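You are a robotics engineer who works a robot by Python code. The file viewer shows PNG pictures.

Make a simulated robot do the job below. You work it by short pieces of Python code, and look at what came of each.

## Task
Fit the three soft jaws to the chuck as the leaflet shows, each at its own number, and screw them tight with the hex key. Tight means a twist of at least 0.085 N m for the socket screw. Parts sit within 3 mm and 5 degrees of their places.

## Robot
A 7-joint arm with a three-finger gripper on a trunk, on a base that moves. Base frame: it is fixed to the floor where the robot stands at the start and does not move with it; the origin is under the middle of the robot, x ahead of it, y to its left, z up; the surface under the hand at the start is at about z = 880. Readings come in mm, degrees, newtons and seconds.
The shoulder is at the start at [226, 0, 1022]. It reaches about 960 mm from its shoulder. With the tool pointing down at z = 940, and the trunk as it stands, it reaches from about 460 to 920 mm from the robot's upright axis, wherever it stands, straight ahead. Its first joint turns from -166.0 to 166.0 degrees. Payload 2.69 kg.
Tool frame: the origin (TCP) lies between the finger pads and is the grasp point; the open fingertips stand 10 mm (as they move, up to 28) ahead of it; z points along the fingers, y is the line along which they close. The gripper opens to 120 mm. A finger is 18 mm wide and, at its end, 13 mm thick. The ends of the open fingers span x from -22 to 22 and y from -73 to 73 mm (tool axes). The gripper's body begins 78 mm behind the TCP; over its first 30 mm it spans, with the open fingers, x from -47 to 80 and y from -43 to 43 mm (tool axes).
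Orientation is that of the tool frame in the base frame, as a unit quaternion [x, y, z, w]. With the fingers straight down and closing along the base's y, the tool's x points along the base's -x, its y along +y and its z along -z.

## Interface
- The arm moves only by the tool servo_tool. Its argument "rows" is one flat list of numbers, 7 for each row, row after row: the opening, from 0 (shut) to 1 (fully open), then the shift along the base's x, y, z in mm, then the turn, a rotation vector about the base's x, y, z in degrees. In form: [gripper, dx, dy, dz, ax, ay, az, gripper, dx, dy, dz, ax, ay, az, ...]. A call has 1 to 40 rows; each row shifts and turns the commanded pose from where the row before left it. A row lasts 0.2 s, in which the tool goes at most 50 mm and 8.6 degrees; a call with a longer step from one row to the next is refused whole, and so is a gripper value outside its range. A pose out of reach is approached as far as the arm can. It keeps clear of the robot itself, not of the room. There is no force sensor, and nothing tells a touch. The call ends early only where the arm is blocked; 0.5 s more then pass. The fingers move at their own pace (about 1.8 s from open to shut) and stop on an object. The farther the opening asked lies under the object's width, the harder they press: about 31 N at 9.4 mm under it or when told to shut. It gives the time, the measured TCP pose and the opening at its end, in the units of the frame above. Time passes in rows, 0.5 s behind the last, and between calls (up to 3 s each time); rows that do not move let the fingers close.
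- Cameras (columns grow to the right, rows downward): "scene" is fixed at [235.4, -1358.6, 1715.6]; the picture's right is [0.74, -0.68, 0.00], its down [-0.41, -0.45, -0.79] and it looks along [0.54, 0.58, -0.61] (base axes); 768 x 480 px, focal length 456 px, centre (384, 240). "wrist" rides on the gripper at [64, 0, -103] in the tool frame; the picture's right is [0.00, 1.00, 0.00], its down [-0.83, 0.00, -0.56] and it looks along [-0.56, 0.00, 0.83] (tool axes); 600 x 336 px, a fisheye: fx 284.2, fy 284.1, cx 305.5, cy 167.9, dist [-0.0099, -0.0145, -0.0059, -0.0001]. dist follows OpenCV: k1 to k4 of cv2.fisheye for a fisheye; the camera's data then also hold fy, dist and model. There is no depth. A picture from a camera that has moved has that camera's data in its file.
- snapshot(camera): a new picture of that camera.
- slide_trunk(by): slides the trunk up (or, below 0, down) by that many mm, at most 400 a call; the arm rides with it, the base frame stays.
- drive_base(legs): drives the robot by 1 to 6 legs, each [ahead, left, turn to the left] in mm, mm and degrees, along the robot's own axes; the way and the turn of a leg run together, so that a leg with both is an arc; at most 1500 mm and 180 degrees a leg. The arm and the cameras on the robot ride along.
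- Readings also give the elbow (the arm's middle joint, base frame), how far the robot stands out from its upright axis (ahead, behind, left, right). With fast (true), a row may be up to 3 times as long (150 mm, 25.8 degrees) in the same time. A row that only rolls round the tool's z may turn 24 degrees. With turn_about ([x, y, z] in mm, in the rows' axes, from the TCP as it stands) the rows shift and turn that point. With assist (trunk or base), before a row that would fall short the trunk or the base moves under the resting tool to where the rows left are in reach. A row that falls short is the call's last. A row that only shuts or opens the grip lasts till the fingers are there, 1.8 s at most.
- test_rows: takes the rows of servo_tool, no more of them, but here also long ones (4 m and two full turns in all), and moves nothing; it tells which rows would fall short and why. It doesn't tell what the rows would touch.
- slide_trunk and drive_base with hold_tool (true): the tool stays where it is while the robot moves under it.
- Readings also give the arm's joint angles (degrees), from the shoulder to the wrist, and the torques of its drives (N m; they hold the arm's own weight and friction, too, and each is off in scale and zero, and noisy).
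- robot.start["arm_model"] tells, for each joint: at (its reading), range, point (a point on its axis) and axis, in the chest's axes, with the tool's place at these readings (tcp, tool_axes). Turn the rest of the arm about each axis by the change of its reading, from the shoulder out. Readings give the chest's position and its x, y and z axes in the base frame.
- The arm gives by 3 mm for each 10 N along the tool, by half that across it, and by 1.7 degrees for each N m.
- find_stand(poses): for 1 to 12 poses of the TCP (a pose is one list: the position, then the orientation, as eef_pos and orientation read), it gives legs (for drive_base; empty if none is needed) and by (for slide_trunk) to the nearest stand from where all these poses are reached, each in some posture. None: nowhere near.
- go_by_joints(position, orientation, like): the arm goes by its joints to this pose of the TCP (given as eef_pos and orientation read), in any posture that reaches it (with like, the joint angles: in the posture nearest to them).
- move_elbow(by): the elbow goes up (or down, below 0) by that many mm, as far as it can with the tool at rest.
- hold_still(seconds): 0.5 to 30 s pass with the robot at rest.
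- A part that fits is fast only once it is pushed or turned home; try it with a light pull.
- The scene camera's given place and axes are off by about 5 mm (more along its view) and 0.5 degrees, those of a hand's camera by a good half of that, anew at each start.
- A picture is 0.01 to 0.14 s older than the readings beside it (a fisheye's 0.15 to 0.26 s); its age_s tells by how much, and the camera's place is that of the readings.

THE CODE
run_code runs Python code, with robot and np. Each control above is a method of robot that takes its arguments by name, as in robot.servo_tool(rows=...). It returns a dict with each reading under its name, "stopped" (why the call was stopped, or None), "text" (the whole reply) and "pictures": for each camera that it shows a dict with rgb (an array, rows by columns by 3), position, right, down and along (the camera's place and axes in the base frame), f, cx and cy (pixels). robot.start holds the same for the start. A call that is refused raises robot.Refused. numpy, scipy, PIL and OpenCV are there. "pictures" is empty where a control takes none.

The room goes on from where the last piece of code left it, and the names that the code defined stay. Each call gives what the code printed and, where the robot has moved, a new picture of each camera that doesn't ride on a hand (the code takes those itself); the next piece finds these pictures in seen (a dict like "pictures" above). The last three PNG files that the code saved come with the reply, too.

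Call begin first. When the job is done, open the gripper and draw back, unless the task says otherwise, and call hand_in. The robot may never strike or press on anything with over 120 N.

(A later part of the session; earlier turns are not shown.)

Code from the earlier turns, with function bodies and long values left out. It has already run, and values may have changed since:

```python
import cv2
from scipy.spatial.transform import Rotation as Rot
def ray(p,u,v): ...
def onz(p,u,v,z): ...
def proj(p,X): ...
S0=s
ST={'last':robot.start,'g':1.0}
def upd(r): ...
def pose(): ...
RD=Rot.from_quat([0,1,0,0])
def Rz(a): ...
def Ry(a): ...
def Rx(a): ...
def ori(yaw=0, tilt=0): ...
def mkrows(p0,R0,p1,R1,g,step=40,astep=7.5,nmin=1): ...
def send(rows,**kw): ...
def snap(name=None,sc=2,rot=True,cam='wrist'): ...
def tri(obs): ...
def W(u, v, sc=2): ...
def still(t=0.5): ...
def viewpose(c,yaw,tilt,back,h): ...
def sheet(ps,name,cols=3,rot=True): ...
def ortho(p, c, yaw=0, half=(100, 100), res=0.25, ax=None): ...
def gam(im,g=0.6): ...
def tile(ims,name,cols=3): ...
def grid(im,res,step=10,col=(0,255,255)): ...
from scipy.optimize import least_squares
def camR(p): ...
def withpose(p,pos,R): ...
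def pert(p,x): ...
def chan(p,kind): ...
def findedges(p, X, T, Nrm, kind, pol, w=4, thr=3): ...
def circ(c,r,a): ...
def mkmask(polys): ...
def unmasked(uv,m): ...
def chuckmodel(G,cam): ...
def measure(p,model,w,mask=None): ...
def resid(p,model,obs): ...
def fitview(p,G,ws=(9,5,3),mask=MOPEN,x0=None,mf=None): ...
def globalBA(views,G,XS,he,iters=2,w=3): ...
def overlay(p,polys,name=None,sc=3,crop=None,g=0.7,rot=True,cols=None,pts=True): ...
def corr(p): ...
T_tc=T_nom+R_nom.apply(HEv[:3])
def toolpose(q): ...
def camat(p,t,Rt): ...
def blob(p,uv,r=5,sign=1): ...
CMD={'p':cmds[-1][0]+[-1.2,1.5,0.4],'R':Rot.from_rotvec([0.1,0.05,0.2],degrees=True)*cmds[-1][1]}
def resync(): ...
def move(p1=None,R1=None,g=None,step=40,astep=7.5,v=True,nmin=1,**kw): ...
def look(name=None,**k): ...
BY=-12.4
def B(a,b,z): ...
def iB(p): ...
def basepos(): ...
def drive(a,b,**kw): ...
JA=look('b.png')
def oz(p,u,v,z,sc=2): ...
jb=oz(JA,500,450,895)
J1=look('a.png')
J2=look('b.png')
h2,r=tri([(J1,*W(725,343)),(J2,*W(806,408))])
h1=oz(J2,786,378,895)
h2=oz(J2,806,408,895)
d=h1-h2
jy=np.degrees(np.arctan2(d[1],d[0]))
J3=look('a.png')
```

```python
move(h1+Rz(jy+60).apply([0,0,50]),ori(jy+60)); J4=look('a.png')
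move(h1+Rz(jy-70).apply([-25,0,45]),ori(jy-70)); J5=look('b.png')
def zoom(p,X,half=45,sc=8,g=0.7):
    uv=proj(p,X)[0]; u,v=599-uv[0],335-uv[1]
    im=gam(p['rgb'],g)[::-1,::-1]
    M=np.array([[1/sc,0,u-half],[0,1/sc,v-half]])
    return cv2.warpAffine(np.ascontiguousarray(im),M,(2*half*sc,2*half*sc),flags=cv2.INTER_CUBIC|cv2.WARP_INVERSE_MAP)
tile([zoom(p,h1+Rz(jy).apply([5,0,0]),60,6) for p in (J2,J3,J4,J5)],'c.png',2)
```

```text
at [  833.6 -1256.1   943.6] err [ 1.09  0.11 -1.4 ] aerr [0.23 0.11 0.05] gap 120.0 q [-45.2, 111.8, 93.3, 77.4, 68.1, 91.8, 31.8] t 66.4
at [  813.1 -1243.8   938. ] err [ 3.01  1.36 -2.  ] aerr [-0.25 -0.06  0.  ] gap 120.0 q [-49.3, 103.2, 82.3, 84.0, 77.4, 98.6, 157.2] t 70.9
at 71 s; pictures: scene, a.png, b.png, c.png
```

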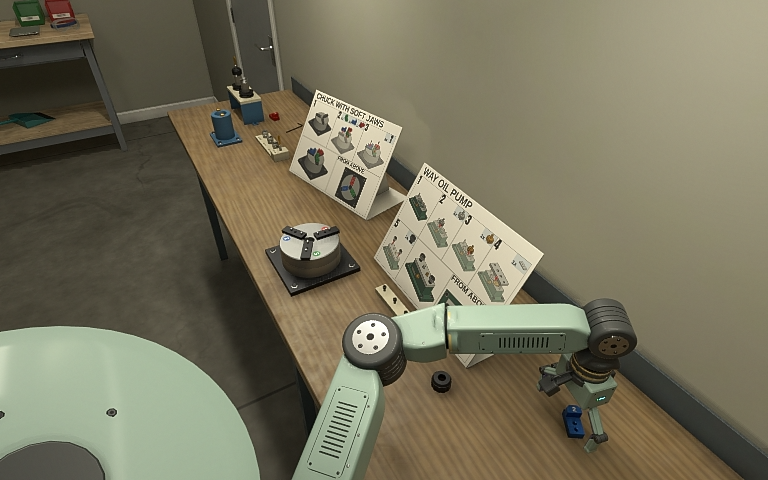

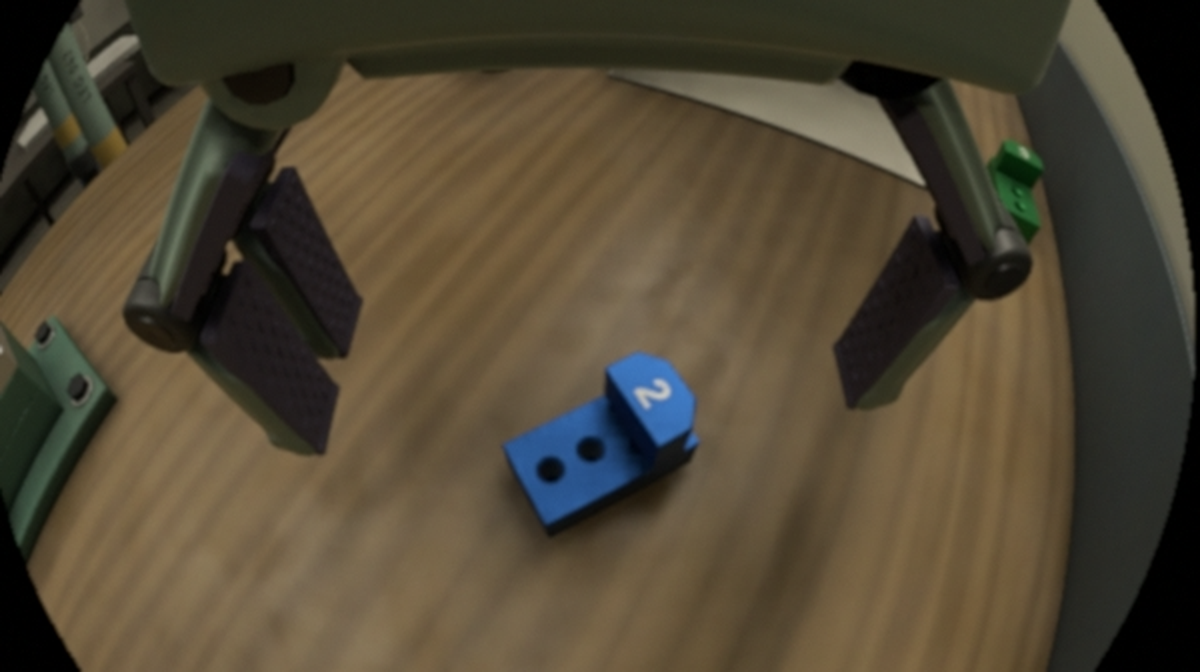

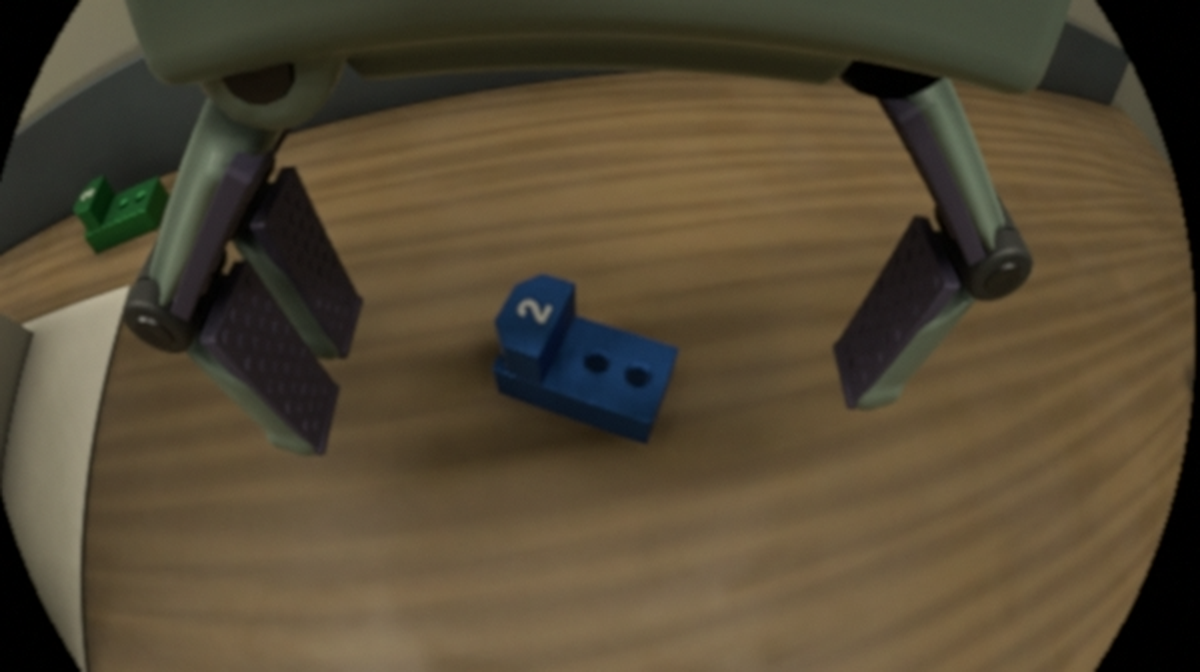

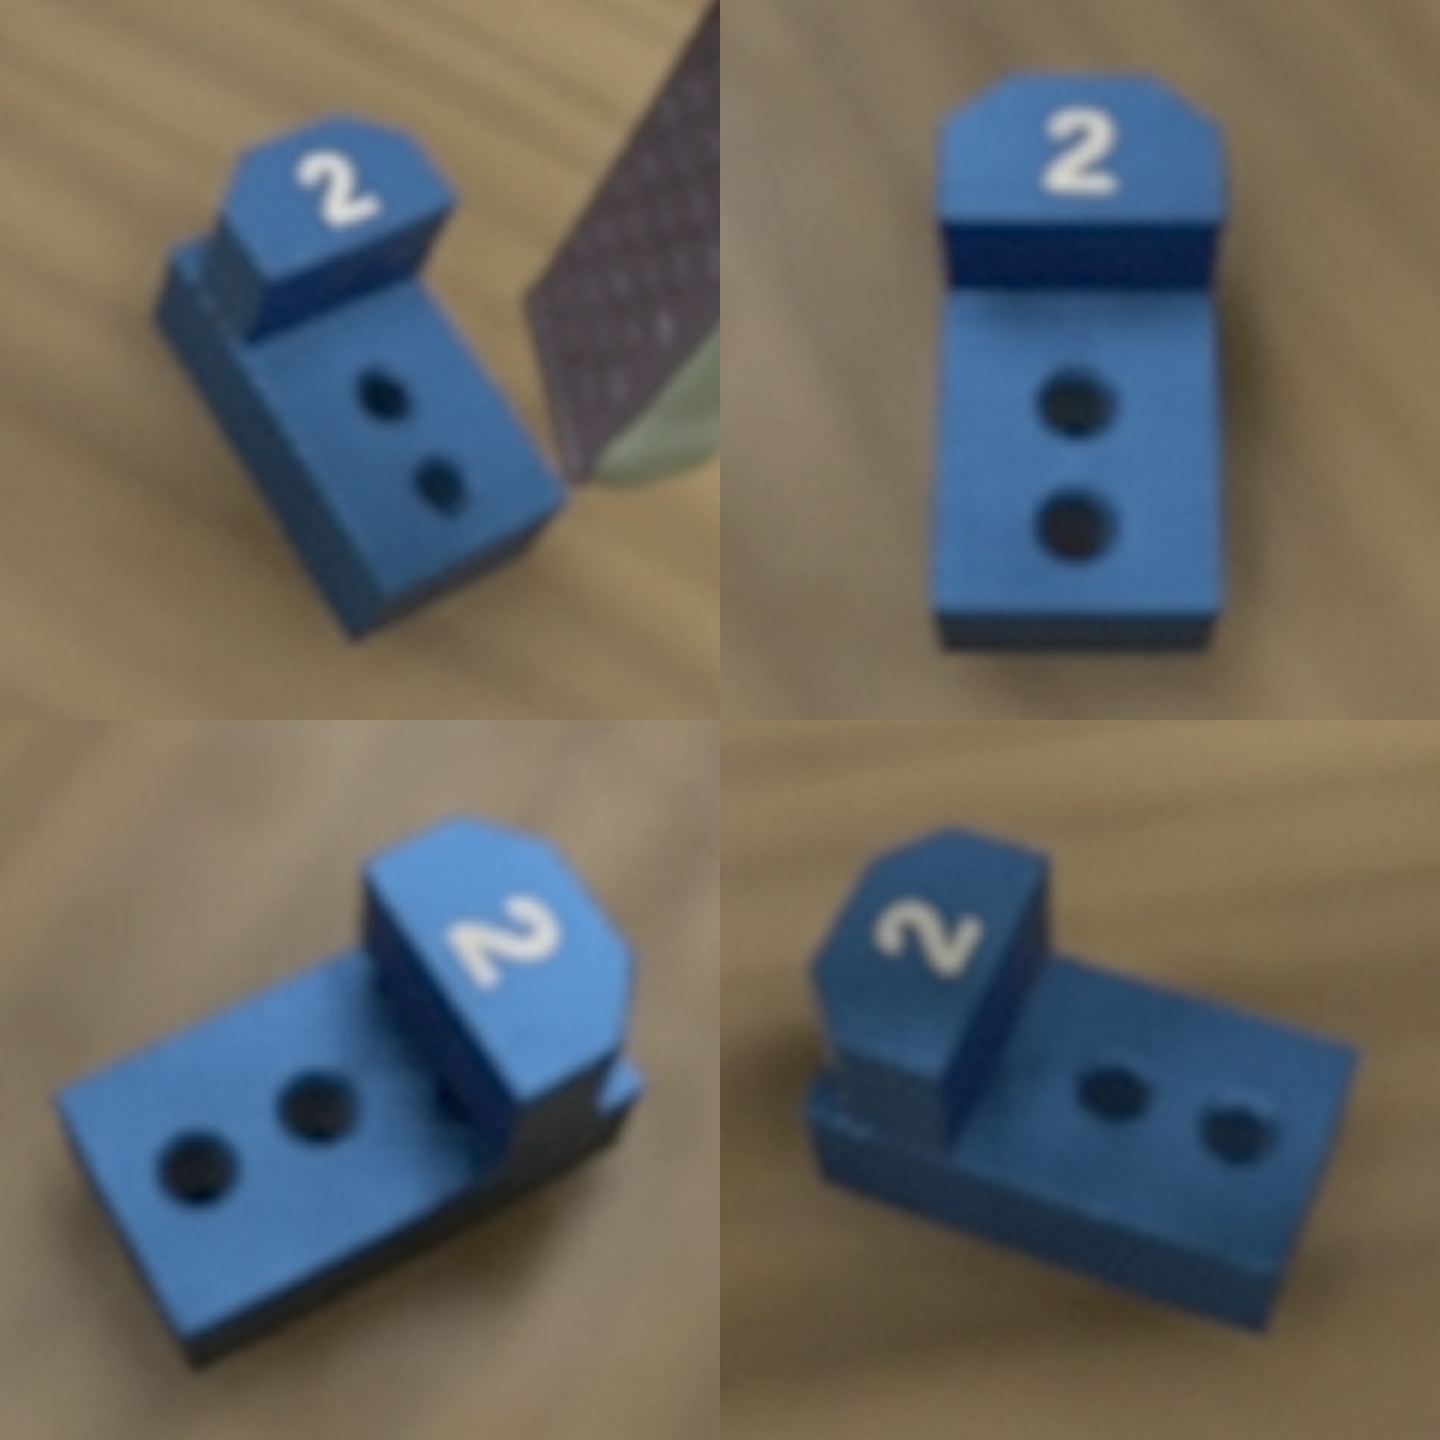

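```python
def Z2raw(p,X,u,v,half=60,sc=6):
    uv=proj(p,X)[0]; return uv[0]+half-u/sc, uv[1]+half-v/sc
Xz=h1+Rz(jy).apply([5,0,0])
O=[dict(h1=(383,395),h2=(441,485),TRL=(387,597),TRR=(568,493),BRL=(353,642),BFL=(153,318),TFL=(176,256),SRL=(268,280),SRR=(459,196),sRL=(247,345),sRR=(421,275),ML=(220,205),NL=(242,155),NR=(337,114),MR=(410,130)),
dict(h1=(357,403),h2=(356,525),TRL=(211,610),TRR=(503,611),BRL=(220,652),BRR=(490,652),SRL=(219,223),SRR=(505,223),sRL=(228,291),sRR=(495,290),ML=(221,122),NL=(292,73),NR=(432,73),MR=(503,123)),
dict(h1=(318,387),h2=(198,448),TRL=(53,380),TRR=(186,614),BRR=(197,652),SRL=(363,145),SRR=(520,380),sRL=(363,230),sRR=(500,440),ML=(460,93),NL=(551,126),NR=(636,240),MR=(620,325),TFR=(643,362)),
dict(h1=(393,372),h2=(519,414),TRL=(556,552),TRR=(641,330),BRL=(546,614),BFL=(103,462),TFL=(87,385),SRL=(225,352),SRR=(330,138),sRL=(228,435),sRR=(331,228),ML=(118,323),NL=(90,245),NR=(153,143),MR=(228,106))]
JD=dict(W=15.,H1=14.,H2=30.,xr=-22.,xf=31.,xs=13.,xm=24.,Wn=7.,d2=-13.,Ws=15.)
def jpts(D):
    P=dict(h1=(0,0,D['H1']),h2=(D['d2'],0,D['H1']))
    for s,n in ((1,'L'),(-1,'R')):
        P['TR'+n]=(D['xr'],s*D['W'],D['H1']);P['BR'+n]=(D['xr'],s*D['W'],0);P['TF'+n]=(D['xf'],s*D['W'],D['H1']);P['BF'+n]=(D['xf'],s*D['W'],0)
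        P['SR'+n]=(D['xs'],s*D['Ws'],D['H2']);P['sR'+n]=(D['xs'],s*D['Ws'],D['H1']);P['M'+n]=(D['xm'],s*D['Ws'],D['H2']);P['N'+n]=(D['xf'],s*D['Wn'],D['H2'])
    return P
JV=[J2,J3,J4,J5]; kn=list(JD)
def f(v):
    D=dict(zip(kn,v[:10])); P=jpts(D); out=[]
    for i,(p,o) in enumerate(zip(JV,O)):
        x=v[14+6*i:20+6*i]; q=pert(p,x)
        X=np.array([P[k] for k in o]); X=Rz(v[13]).apply(X)+v[10:13]
        out.append(((proj(q,X)-np.array([Z2raw(p,Xz,*o[k]) for k in o]))/0.4).ravel()); out+= [x[:3]/0.55,x[3:]/0.08]
    return np.concatenate(out)
sol=least_squares(f,np.r_[[JD[k] for k in kn],h1[0],h1[1],880,jy,np.zeros(24)])
JD=dict(zip(kn,map(float,sol.x[:10]))); print({k:round(v,2) for k,v in JD.items()},sol.x[10:14],sol.x[14:].reshape(4,6),np.sqrt(np.mean(sol.fun**2)))
jpos=sol.x[10:13]; jyaw=sol.x[13]
```

```text
{'W': 13.68, 'H1': 15.23, 'H2': 31.02, 'xr': -21.87, 'xf': 28.65, 'xs': 12.27, 'xm': 23.01, 'Wn': 7.03, 'd2': -13.19, 'Ws': 13.67} [  833.1  -1256.32   879.56    43.35] [[ 0.04  0.31  0.41  0.04  0.    0.03]
 [ 0.69 -0.11 -0.77 -0.03  0.01 -0.03]
 [ 0.02  0.27 -0.04 -0.    0.    0.01]
 [-0.76 -0.46  0.39 -0.04  0.03 -0.03]] 1.1532136575387404
at 71 s; pictures: none, as the robot has not moved
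```

```python
def grip(g,wait=0):
    ST['g']=g
    r=send([[g,0,0,0,0,0,0]]+[[g,0,0,0,0,0,0]]*wait); return r
move(jpos+[0,0,100],ori(jyaw))
FG={}
for gap in (60,40,28,10,0):
    grip(gap/120); FG[gap]=look(); print(gap,FG[gap]['gap'])
tile([cv2.resize(np.ascontiguousarray(gam(FG[k]['rgb'],0.7)[::-1,::-1][20:260,150:450]),None,fx=3,fy=3,interpolation=cv2.INTER_CUBIC) for k in (60,28,10,0)],'a.png',2)
```

```text
at [  834.1 -1256.7   978.4] err [ 1.   -0.38 -1.16] aerr [-0.04  0.11  0.08] gap 120.0 q [-44.4, 109.6, 85.9, 74.4, 71.9, 98.9, 91.9] t 73.8
60 59.7
40 40.0
28 27.8
10 10.1
0 0.0
at 80 s; pictures: scene, a.png
```

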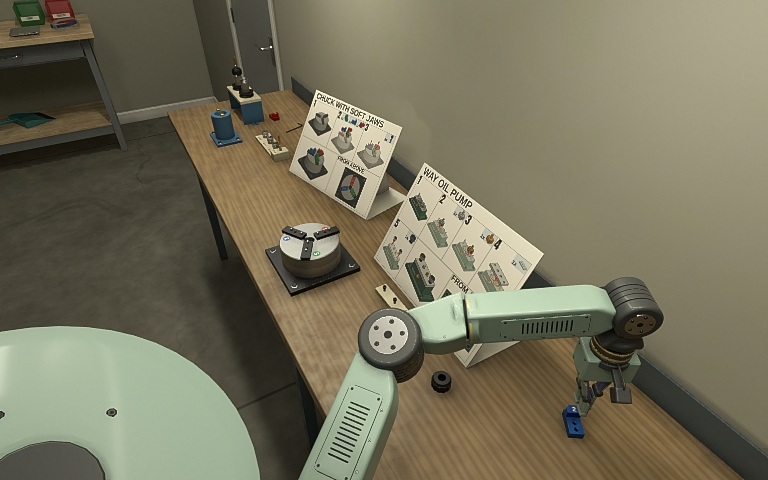

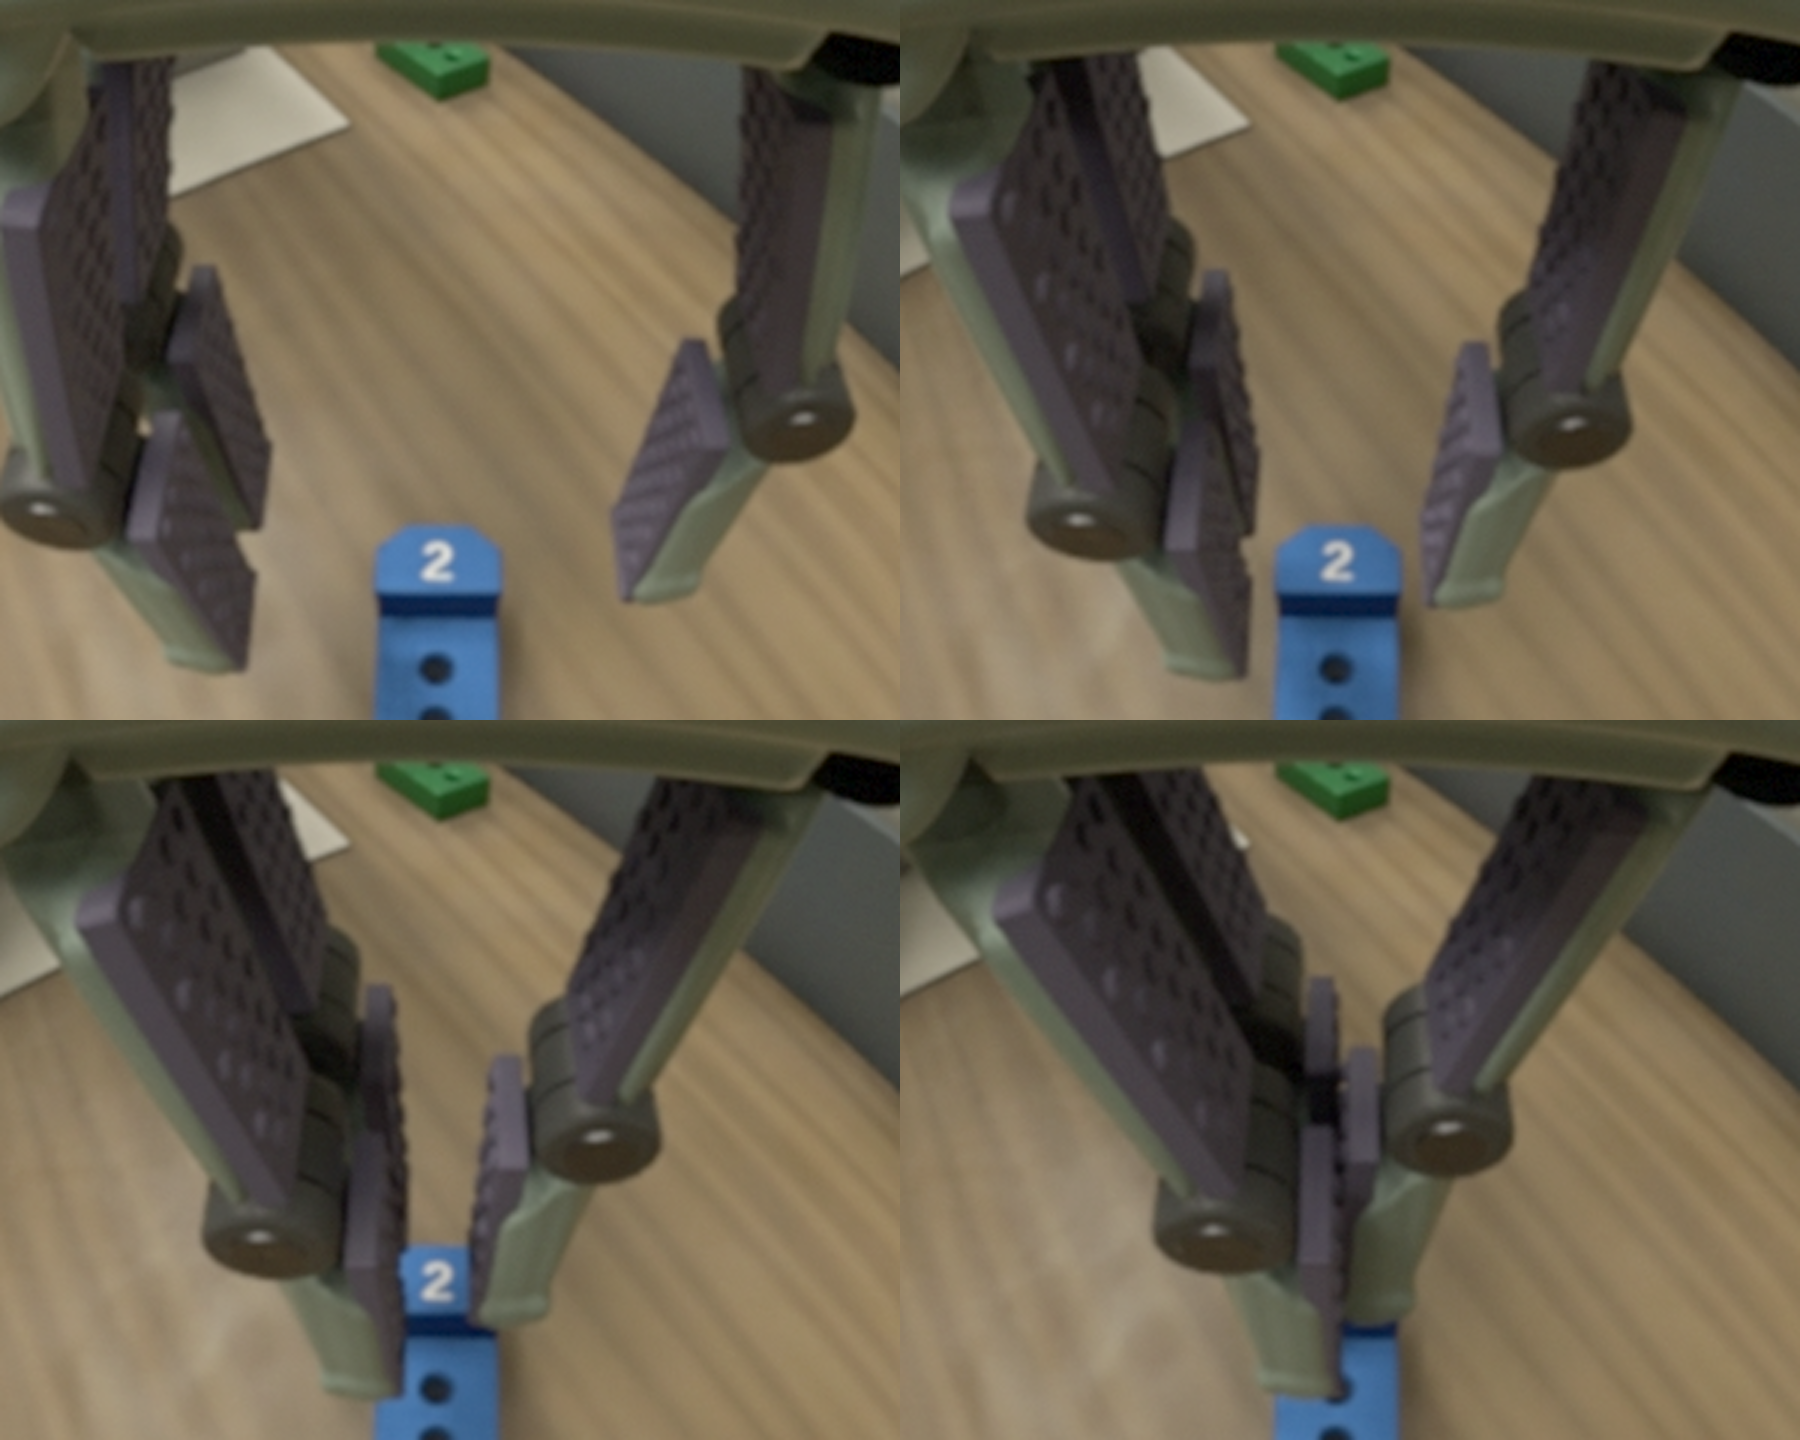

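```python
PT=camat(J3,np.zeros(3),Rot.identity())  # camera in the tool frame
def onplane(p,u,v,n,d):
    r=ray(p,u,v); o=np.array(p['position']); n=np.array(n,float); return o+r*(d-o@n)/(r@n)
def C2raw(u,v,x0=150,y0=20,sc=3): return 599-(x0+(u+.5)/sc-.5),335-(y0+(v+.5)/sc-.5)
print('gap120')
for n,(u,v),y in [('A tip near',(325,453),60),('A tip far',(339,388),60),('B tip near',(346,357),60),('B tip far',(362,298),60),('T tip near',(848,408),-60),('T tip far',(835,347),-60),('T top far',(918,217),-60),('B top far',(293,168),60)]:
    print(n,onplane(PT,*W(u,v),[0,1,0],y))
print('gap60')
for n,(u,v),y in [('A tip near',(246,668),30),('A tip far',(256,572),30),('B tip near',(261,528),30),('B tip far',(271,441),30),('T tip near',(621,600),-30),('T tip far',(612,510),-30),('T top far',(682,338),-30),('T top near',(712,447),-30),('B top far',(214,266),30),('A top near',(158,540),30),('A top far',(181,412),30)]:
    print(n,onplane(PT,*C2raw(u,v),[0,1,0],y))
print('gap28 using x')
for n,(u,v),x in [('A tip near',(1247-900,678),22),('T tip near',(1427-900,606),9),('T top near',(1478-900,455),9),('A top near',(1197-900,546),22)]:
    print(n,onplane(PT,*C2raw(u,v),[1,0,0],x))
print('gap10 using x')
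for n,(u,v),x in [('A tip near',(402,1396-720),22),('T tip near',(476,1324-720),9),('T top near',(500,1168-720),9),('A top near',(377,1264-720),22)]:
    print(n,onplane(PT,*C2raw(u,v),[1,0,0],x))
print('gap60 using x')
for n,(u,v),x in [('A tip near',(246,668),22),('T tip near',(621,600),9),('B tip far',(271,441),-22),('T tip far',(612,510),-9)]:
    print(n,onplane(PT,*C2raw(u,v),[1,0,0],x))
print(T_tc)
```

```text
gap120
A tip near [22.59 60.    6.72]
A tip far [ 6.13 60.    6.38]
B tip near [-2.2  60.    5.96]
B tip far [-20.    60.     5.78]
T tip near [  9.21 -60.     9.19]
T tip far [ -7.49 -60.     8.28]
T top far [ -5.32 -60.   -39.57]
B top far [-16.64  60.   -40.71]
gap60
A tip near [23.45 30.   19.68]
A tip far [ 7.08 30.   19.52]
B tip near [-0.95 30.   19.4 ]
B tip far [-17.78  30.    18.55]
T tip near [  8.6  -30.    26.51]
T tip far [ -8.53 -30.    25.94]
T top far [ -5.14 -30.   -23.91]
T top near [ 12.93 -30.   -25.88]
B top far [-13.05  30.   -28.37]
A top near [ 25.96  30.   -27.33]
A top far [ 10.08  30.   -28.02]
gap28 using x
A tip near [22.   15.14 27.16]
T tip near [  9.   -14.13  27.52]
T top near [  9.   -15.83 -18.18]
A top near [ 22.   16.7 -19.1]
gap10 using x
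A tip near [22.    6.31 25.6 ]
T tip near [ 9.   -5.58 26.59]
T top near [  9.    -6.28 -19.59]
A top near [ 22.     7.7  -19.89]
gap60 using x
A tip near [22.   30.99 23.96]
T tip near [  9.   -29.78  25.59]
B tip far [-22.    31.45  24.75]
T tip far [ -9.   -30.2   26.76]
[  65.04    1.53 -103.02]
at 80 s; pictures: none, as the robot has not moved
```

```python
def seg(a,b,N,n=8,m=0.12):
    a=np.array(a,float);b=np.array(b,float); t=np.linspace(m,1-m,n)[:,None]; T=(b-a)/np.linalg.norm(b-a)
    return a+t*(b-a),np.tile(T,(n,1)),np.tile(np.array(N,float),(n,1))
def boxhit(o,X,lo,hi):
    d=X-o; d=np.where(np.abs(d)<1e-9,1e-9,d); t1=(np.array(lo)-o)/d; t2=(np.array(hi)-o)/d
    tn=np.minimum(t1,t2).max(1); tf=np.maximum(t1,t2).min(1)
    return (tn<tf)&(tn<1-0.3/np.linalg.norm(d,axis=1))&(tf>0)
def jawmodel_local(camL,kind):
    D=JD; W_,H1,H2,xr,xf,xs,xm,Wn=[D[k] for k in ('W','H1','H2','xr','xf','xs','xm','Wn')]
    out=[]; cx,cy,cz=camL
    out.append((*circ([0,0,H1],3.8,np.arange(0,360,30.)),kind,1,'tap'))
    out.append((*circ([D['d2'],0,H1],3.8,np.arange(0,360,30.)),kind,1,'tap'))
    for s in (1,-1):
        near=cy*s>W_
        out.append((*seg([xr,s*W_,0 if near else H1],[xf if near else xs,s*W_,0 if near else H1],[0,s,0],10),kind,-1,'e'))
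        if not near: out.append((*seg([xs,s*W_,H2],[xm,s*W_,H2],[0,s,0],4),kind,-1,'e'))
        nn=np.array([W_-Wn,s*(xf-xm),0]); nn/=np.linalg.norm(nn)
        if (camL-[xm,s*W_,H2])@nn<0: out.append((*seg([xm,s*W_,H2],[xf,s*Wn,H2],nn,3,0.25),kind,-1,'e'))
    if cx<xf: out.append((*seg([xf,-Wn,H2],[xf,Wn,H2],[1,0,0],5),kind,-1,'e'))
    else: out.append((*seg([xf,-W_,0],[xf,W_,0],[1,0,0],8),kind,-1,'e'))
    if cx<xr:
        out.append((*seg([xr,-W_,0],[xr,W_,0],[-1,0,0],8),kind,-1,'b'))
        out.append((*seg([xr,-W_,H1],[xr,W_,H1],[-1,0,0],8),'g',-1,'e'))
    else: out.append((*seg([xr,-W_,H1],[xr,W_,H1],[-1,0,0],8),kind,-1,'e'))
    if cx<xs-10:
        out.append((*seg([xs,-W_,H2],[xs,W_,H2],[-1,0,0],8),'g',-1,'e'))
        out.append((*seg([xs,-W_,H1],[xs,W_,H1],[-1,0,0],8),'g',1,'e'))
    res=[]
    for X,T,N,k,pol,nm in out:
        vis=~boxhit(np.array(camL),X,[xs+.2,-W_+.2,H1],[xf-2,W_-.2,H2-.2])
        if vis.any(): res.append((X[vis],T[vis],N[vis],k,pol,nm))
    return res
def xform(model,t,R): return [(R.apply(X)+t,R.apply(T),R.apply(N),k,pol,nm) for X,T,N,k,pol,nm in model]
def fingerboxes(gap,m=1.0):
    h=gap/2
    return [([4-m,h-m,-60],[22+m,h+16,28+m]),([-22-m,h-m,-60],[-4+m,h+16,28+m]),([-9-m,-h-16,-60],[9+m,-h+m,28+m]),
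            ([4-m,h+1,-80],[24+m,h+50,-12]),([-22-m,h+1,-80],[-4+m,h+50,-12]),([-9-m,-h-50,-80],[11+m,-h-1,-12])]
def handfilter(p,model,gap,m=1.0):
    t,Rt=toolpose(p); out=[]
    for X,T,N,k,pol,nm in model:
        Xt=Rt.inv().apply(X-t); vis=np.ones(len(X),bool)
        for lo,hi in fingerboxes(gap,m): vis&=~boxhit(T_tc,Xt,lo,hi)
        vis&=proj(p,X)[:,1]<290
        if vis.any(): out.append((X[vis],T[vis],N[vis],k,pol,nm))
    return out
def fitjaw(p,t,R,kind,gap,ws=(7,4,2.5),sig=(10,10,0.5,0.1,0.1,10),name=None):
    x=np.zeros(6); t=np.array(t,float)
    for w in ws:
        tt,RR=t+x[:3],Rot.from_rotvec(x[3:],degrees=True)*R
        mw=handfilter(p,xform(jawmodel_local(RR.inv().apply(p['position']-tt),kind),tt,RR),gap)
        obs=measure(p,mw,w); ml=xform(mw,-RR.inv().apply(tt),RR.inv())
        f=lambda x:np.r_[resid(p,xform(ml,t+x[:3],Rot.from_rotvec(x[3:],degrees=True)*R),obs),0.3*x/np.array(sig)]
        x=least_squares(f,x,loss='soft_l1',f_scale=0.3).x
    tt,RR=t+x[:3],Rot.from_rotvec(x[3:],degrees=True)*R
    r=f(x)[:-6]; print('jawfit dx',x,'med',np.median(np.abs(r)).round(2),len(r))
    if name: overlay(p,[m[0] for m in xform(ml,tt,RR)],name,sc=4,crop=(160,60,440,336))
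    return tt,RR
def yawof(R): v=R.apply([1,0,0]); return np.degrees(np.arctan2(v[1],v[0]))
for p in (J2,J3,J4,J5):
    t,R=fitjaw(p,jpos,Rz(jyaw),'B',120,name='b.png'); print(t,yawof(R))
grip(55/120)
gp=jpos+Rz(jyaw).apply([4,0,31])
move(gp+[0,0,30],ori(jyaw)); J6=look()
t,R=fitjaw(J6,jpos,Rz(jyaw),'B',55,name='a.png'); print(t,yawof(R),J6['tool'][0]-CMD['p'])
```

```text
jawfit dx [-0.85 -0.18  0.69  0.16 -0.05 -0.32] med 0.17 70
[  832.25 -1256.5    880.25] 43.0388673787256
jawfit dx [-0.95  0.19  1.31  0.05 -0.06  0.  ] med 0.22 95
[  832.15 -1256.12   880.88] 43.35894833616832
jawfit dx [ 0.22 -0.3   0.68  0.11 -0.96 -0.66] med 0.22 79
[  833.32 -1256.62   880.24] 42.69946104817514
jawfit dx [ 0.56  1.06  0.36  0.17 -0.11  0.11] med 0.27 81
[  833.66 -1255.25   879.92] 43.46444821371573
at [  839.4 -1253.6   941.2] err [ 3.39 -0.03  0.64] aerr [-0.04  0.11  0.33] gap 55.3 q [-45.0, 107.6, 88.8, 76.4, 73.0, 95.1, 91.7] t 82.1
jawfit dx [-0.52 -0.24  1.53  0.04 -0.04 -0.03] med 0.29 95
[  832.58 -1256.56   881.1 ] 43.326369279438616 [ 2.42  0.27 -0.41]
at 83 s; pictures: scene, b.png, a.png
```

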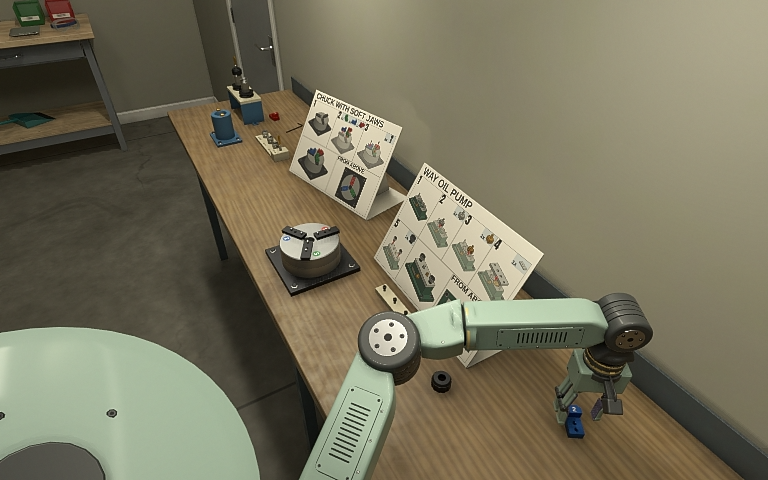

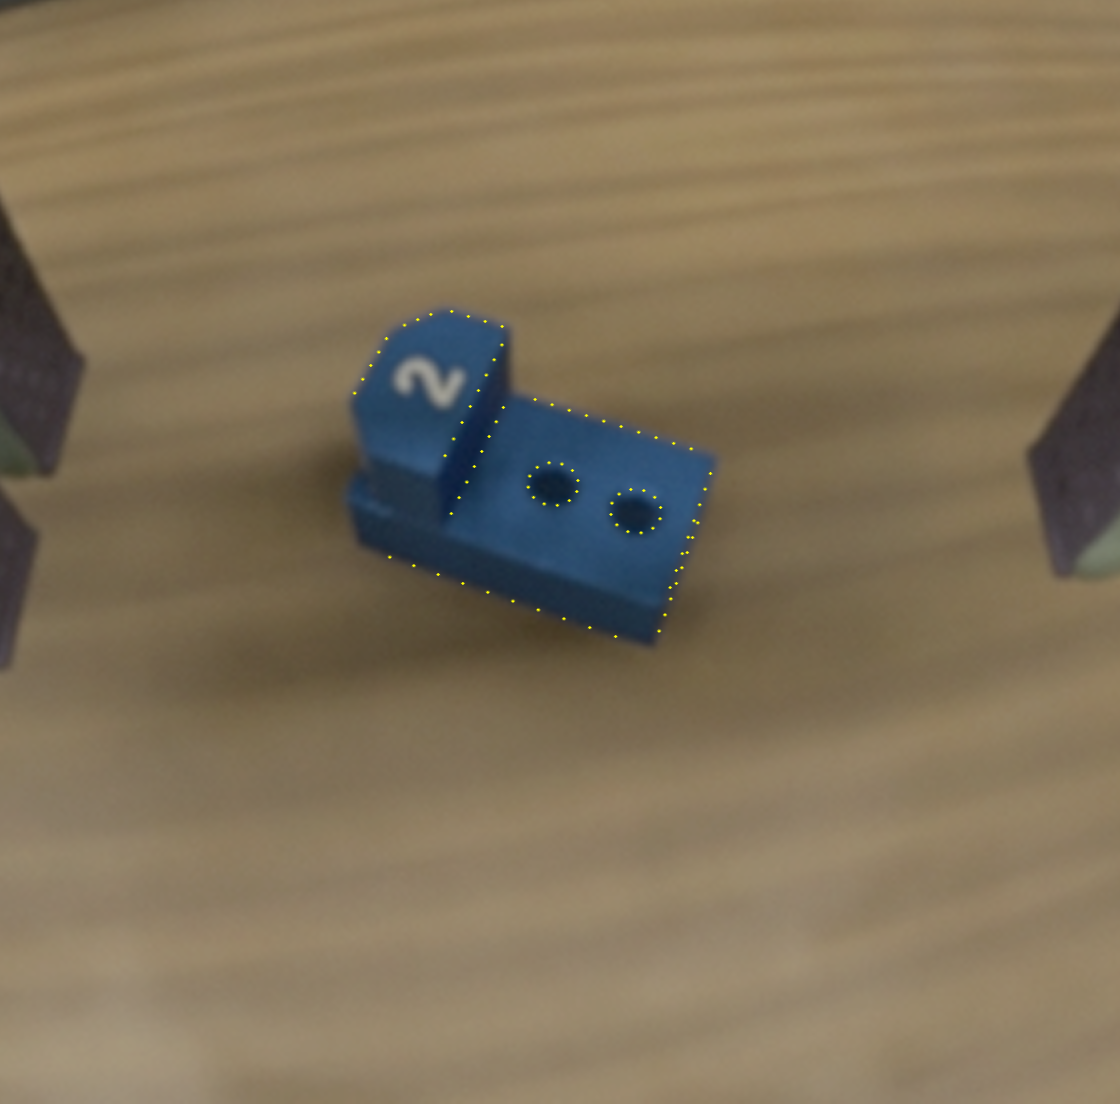

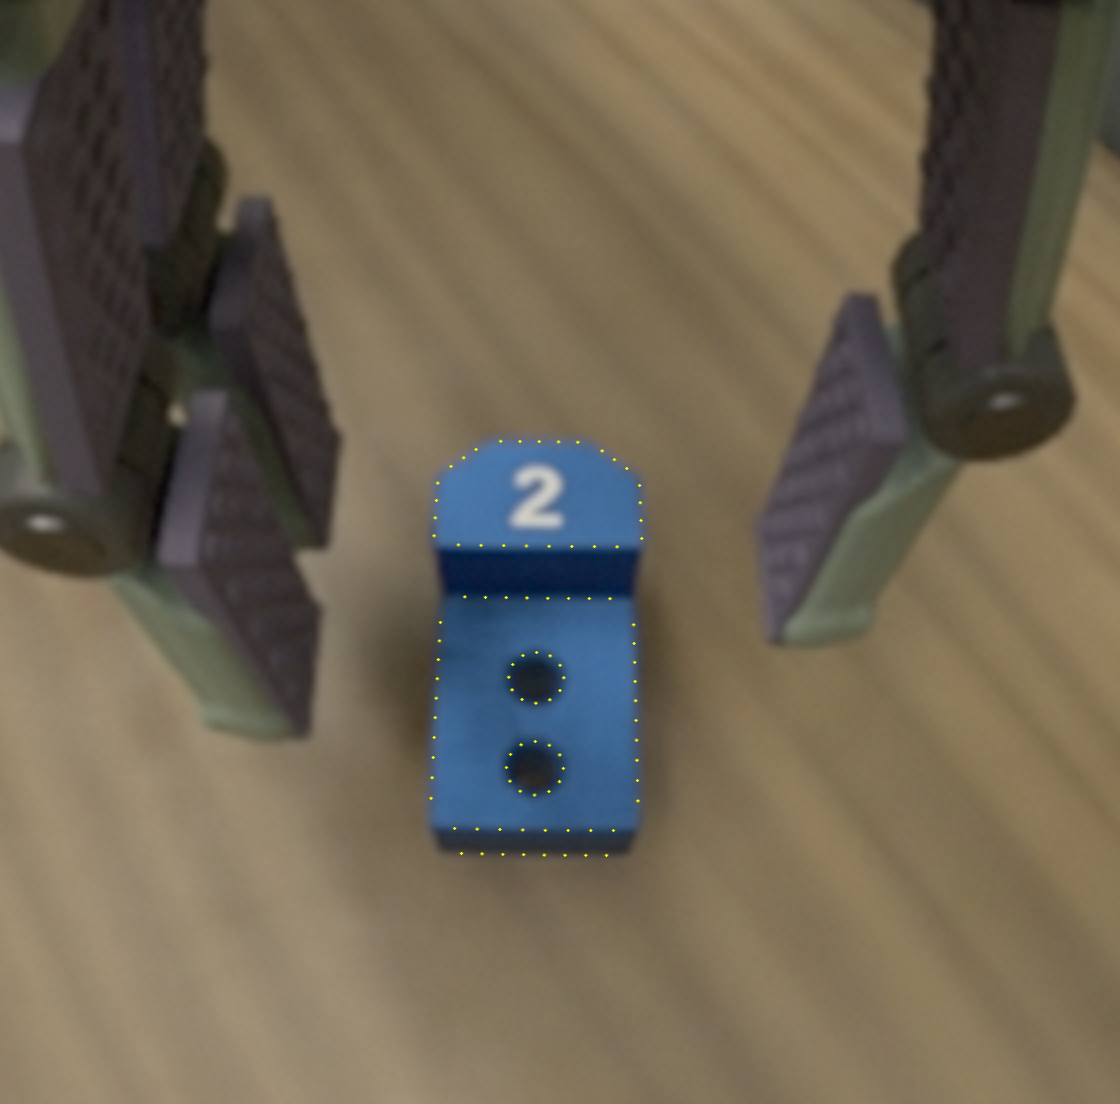

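```python
def rel(d=(0,0,0),dR=None,**k):
    return move(CMD['p']+np.array(d,float),CMD['R'] if dR is None else dR*CMD['R'],**k)
CMD['p']=CMD['p']+[1.6,0.3,-0.8]
jpos=np.array([832.9,-1256.4,879.8]); gp=jpos+Rz(jyaw).apply([4,0,31])
move(gp,ori(jyaw),step=15)
J7=look()
t,R=fitjaw(J7,jpos,Rz(jyaw),'B',55,name='a.png'); print(t,yawof(R),J7['tool'][0]-CMD['p'])
r=grip(0,1); print(r['finger_gap'])
J8=look('b.png')
rel([0,0,40],step=15); J9=look()
tt,Rt=J9['tool']
t,R=fitjaw(J9,tt+Rz(jyaw).apply([-4,0,-31]),Rz(jyaw),'B',27,sig=(5,5,3,2,2,3),name='c.png'); print(Rt.inv().apply(t-tt),(Rt.inv()*R*RD).as_rotvec(degrees=True),J9['gap'])
```

```text
at [  835.8 -1253.7   910.4] err [-0.01 -0.05 -0.4 ] aerr [-0.19  0.17  0.33] gap 55.3 q [-45.8, 105.6, 90.2, 78.9, 74.6, 92.8, 90.5] t 83.4
jawfit dx [-1.56  0.78  0.71  0.02 -0.02 -0.18] med 0.3 95
[  831.34 -1255.62   880.51] 43.16986945221361 [-0.98  0.88 -0.07]
28.0
at [  834.5 -1254.2   951.8] err [-1.31 -0.55  1.  ] aerr [-0.19  0.17  0.33] gap 28.0 q [-45.1, 108.4, 88.1, 76.3, 72.4, 96.1, 91.5] t 86.5
jawfit dx [-0.63  0.05  0.57 -0.28 -0.68 -0.03] med 0.24 70
[ 4.29  0.54 30.45] [ 0.58 -0.53  0.34] 28.0
at 87 s; pictures: scene, a.png, b.png, c.png
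```

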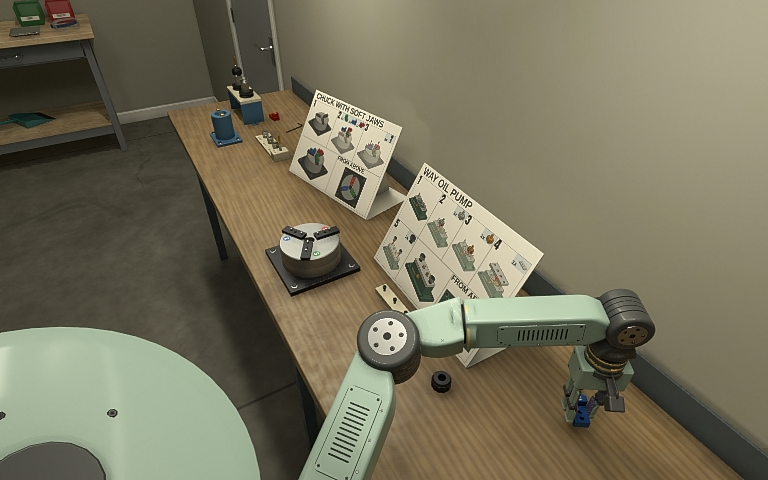

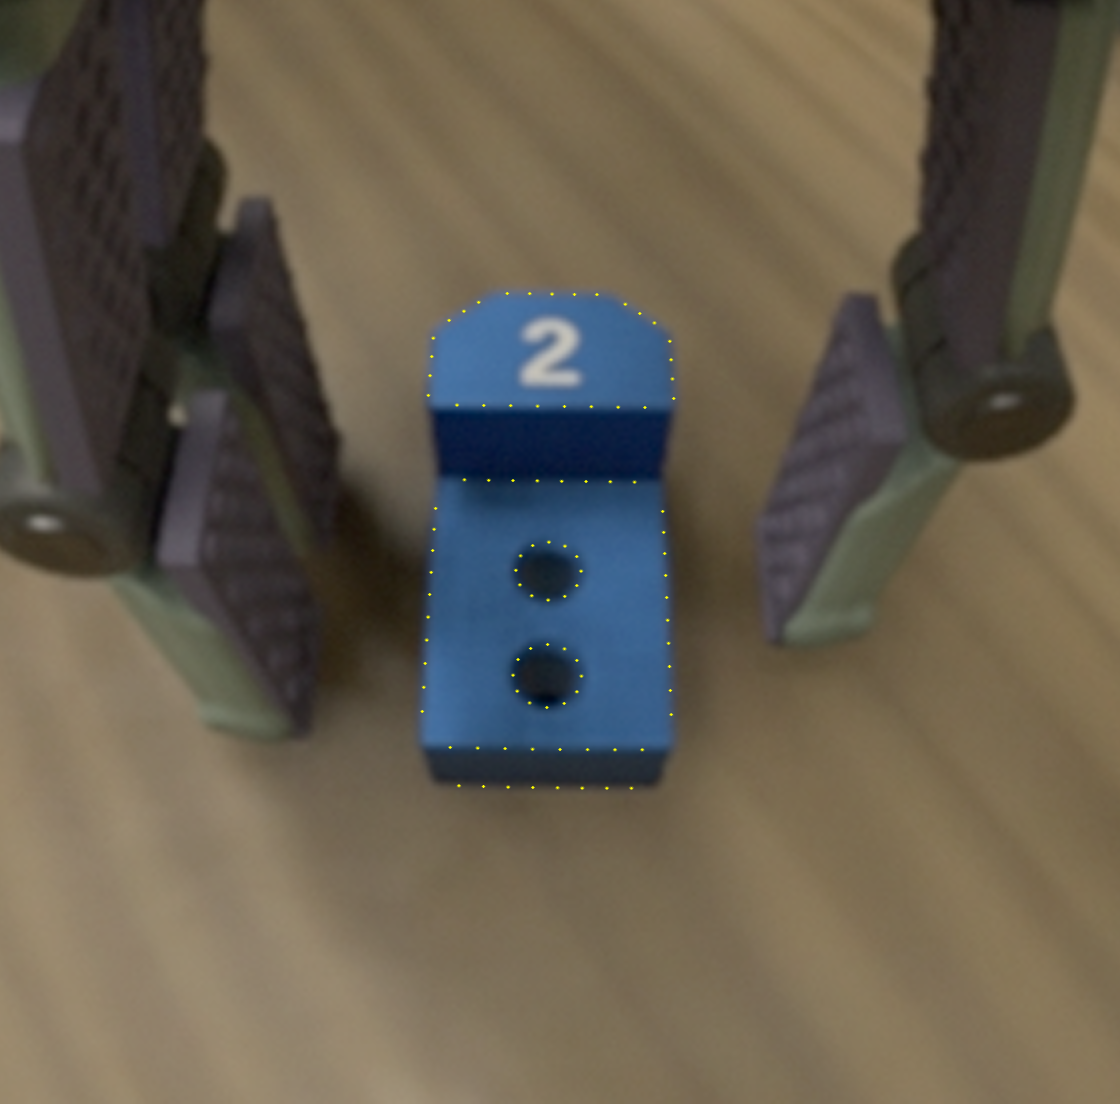

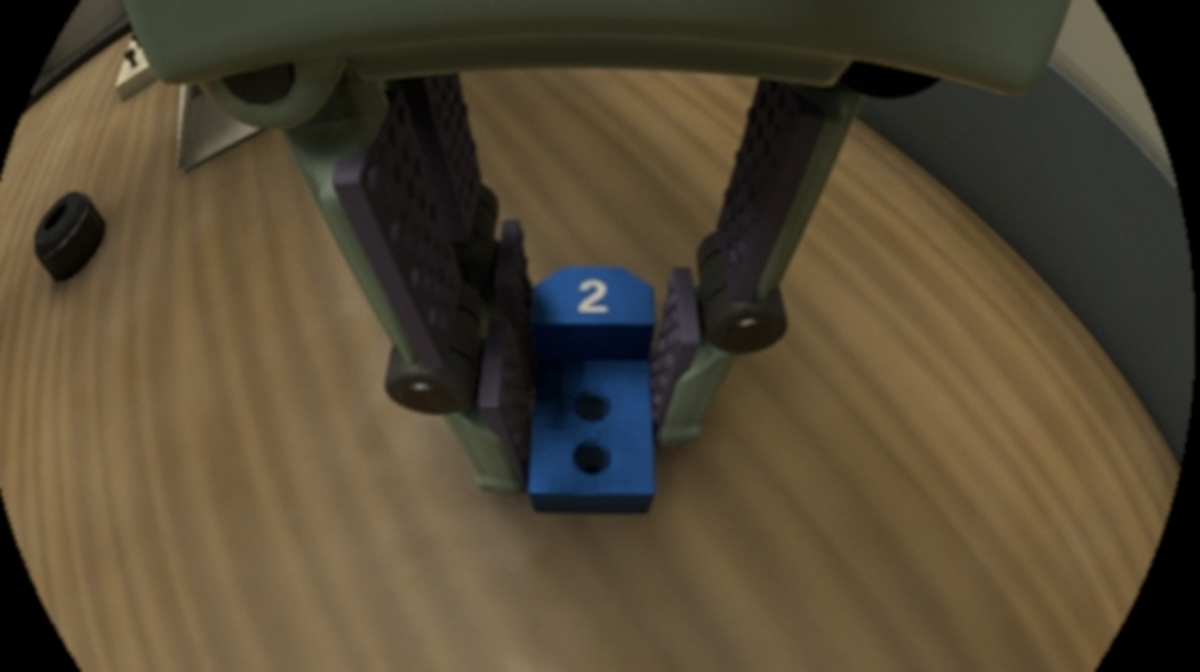

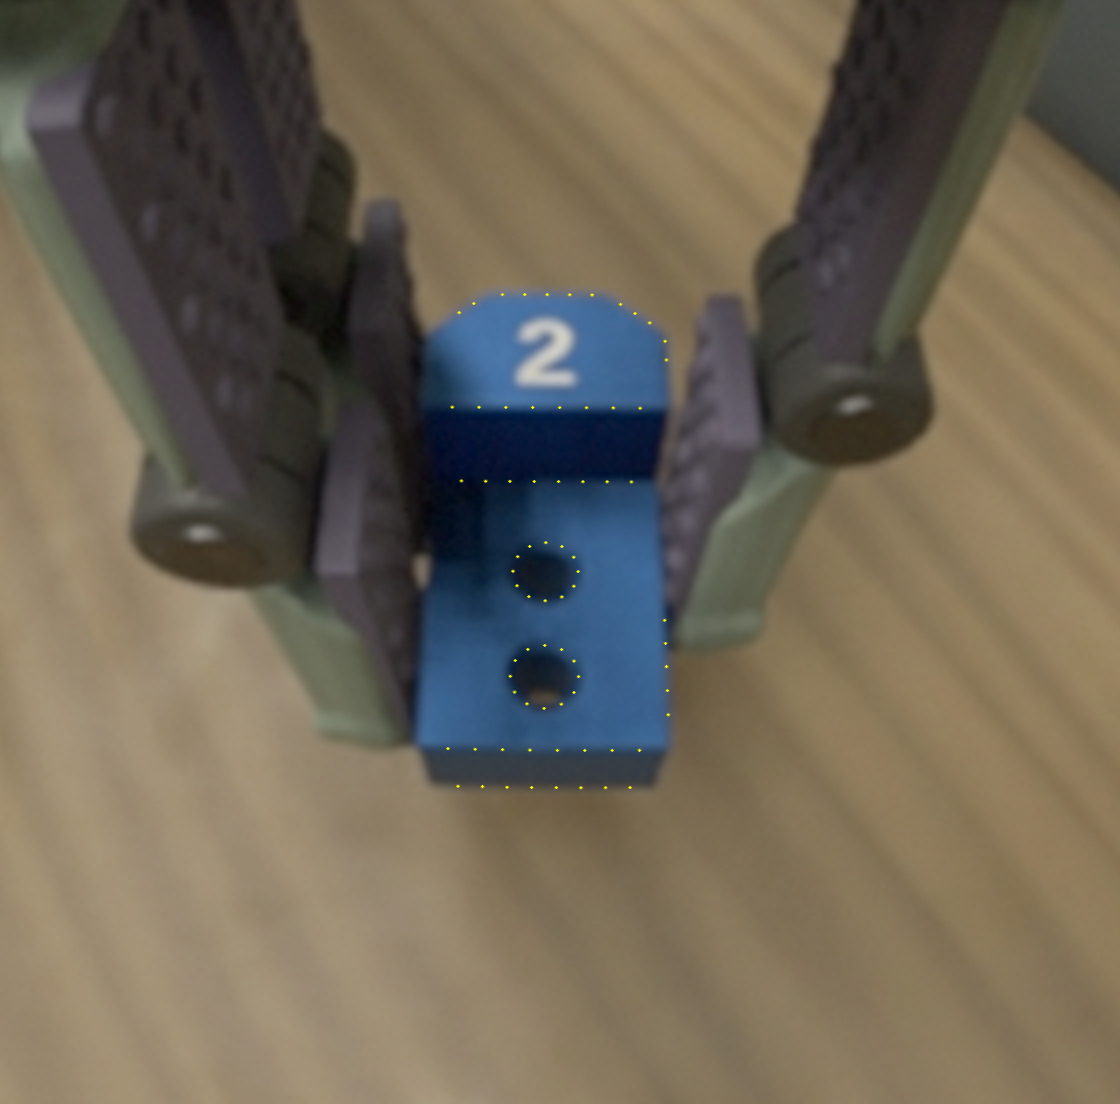

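```python
JD['W']=14.0; JD['Ws']=14.0
def heldjaw(p,kind,guess=(4.3,0.5,31),name=None,sig=(5,5,1.0,0.5,0.5,2)):
    tt,Rt=p['tool']
    t,R=fitjaw(p,tt+Rt.apply(guess),Rt*RD.inv(),kind,28,sig=sig,name=name)
    tl=Rt.inv().apply(t-tt); Rl=Rt.inv()*R
    print('in hand',tl,(Rl*RD).as_rotvec(degrees=True)); return tl,Rl
HJ=heldjaw(J9,'B')
rel([0,0,130])
move(B(830,-1130,1085),ori(BY))
drive(240,-215)
```

```text
jawfit dx [-0.07  0.17  0.36 -0.17 -0.76 -0.33] med 0.16 71
in hand [ 4.23  0.67 30.64] [ 0.64 -0.44  0.33]
at [  836.1 -1253.5  1082. ] err [0.29 0.15 1.2 ] aerr [-0.19  0.17  0.33] gap 28.0 q [-39.4, 117.3, 83.5, 60.6, 68.2, 108.2, 97.6] t 88.3
at [  568.4 -1281.3  1084.7] err [ 0.41  0.57 -0.3 ] aerr [ 0.13  0.1  -0.  ] gap 28.0 q [-61.6, 113.8, 54.2, 115.2, 51.4, 108.5, 112.2] t 90.3
base (array([ 239.99, -224.91]), -12.5) stopped None tool [ 794.38 -257.73 1086.  ] elbow [ 641.4    42.22 1183.3 ] 97.5
at 97 s; pictures: scene
```

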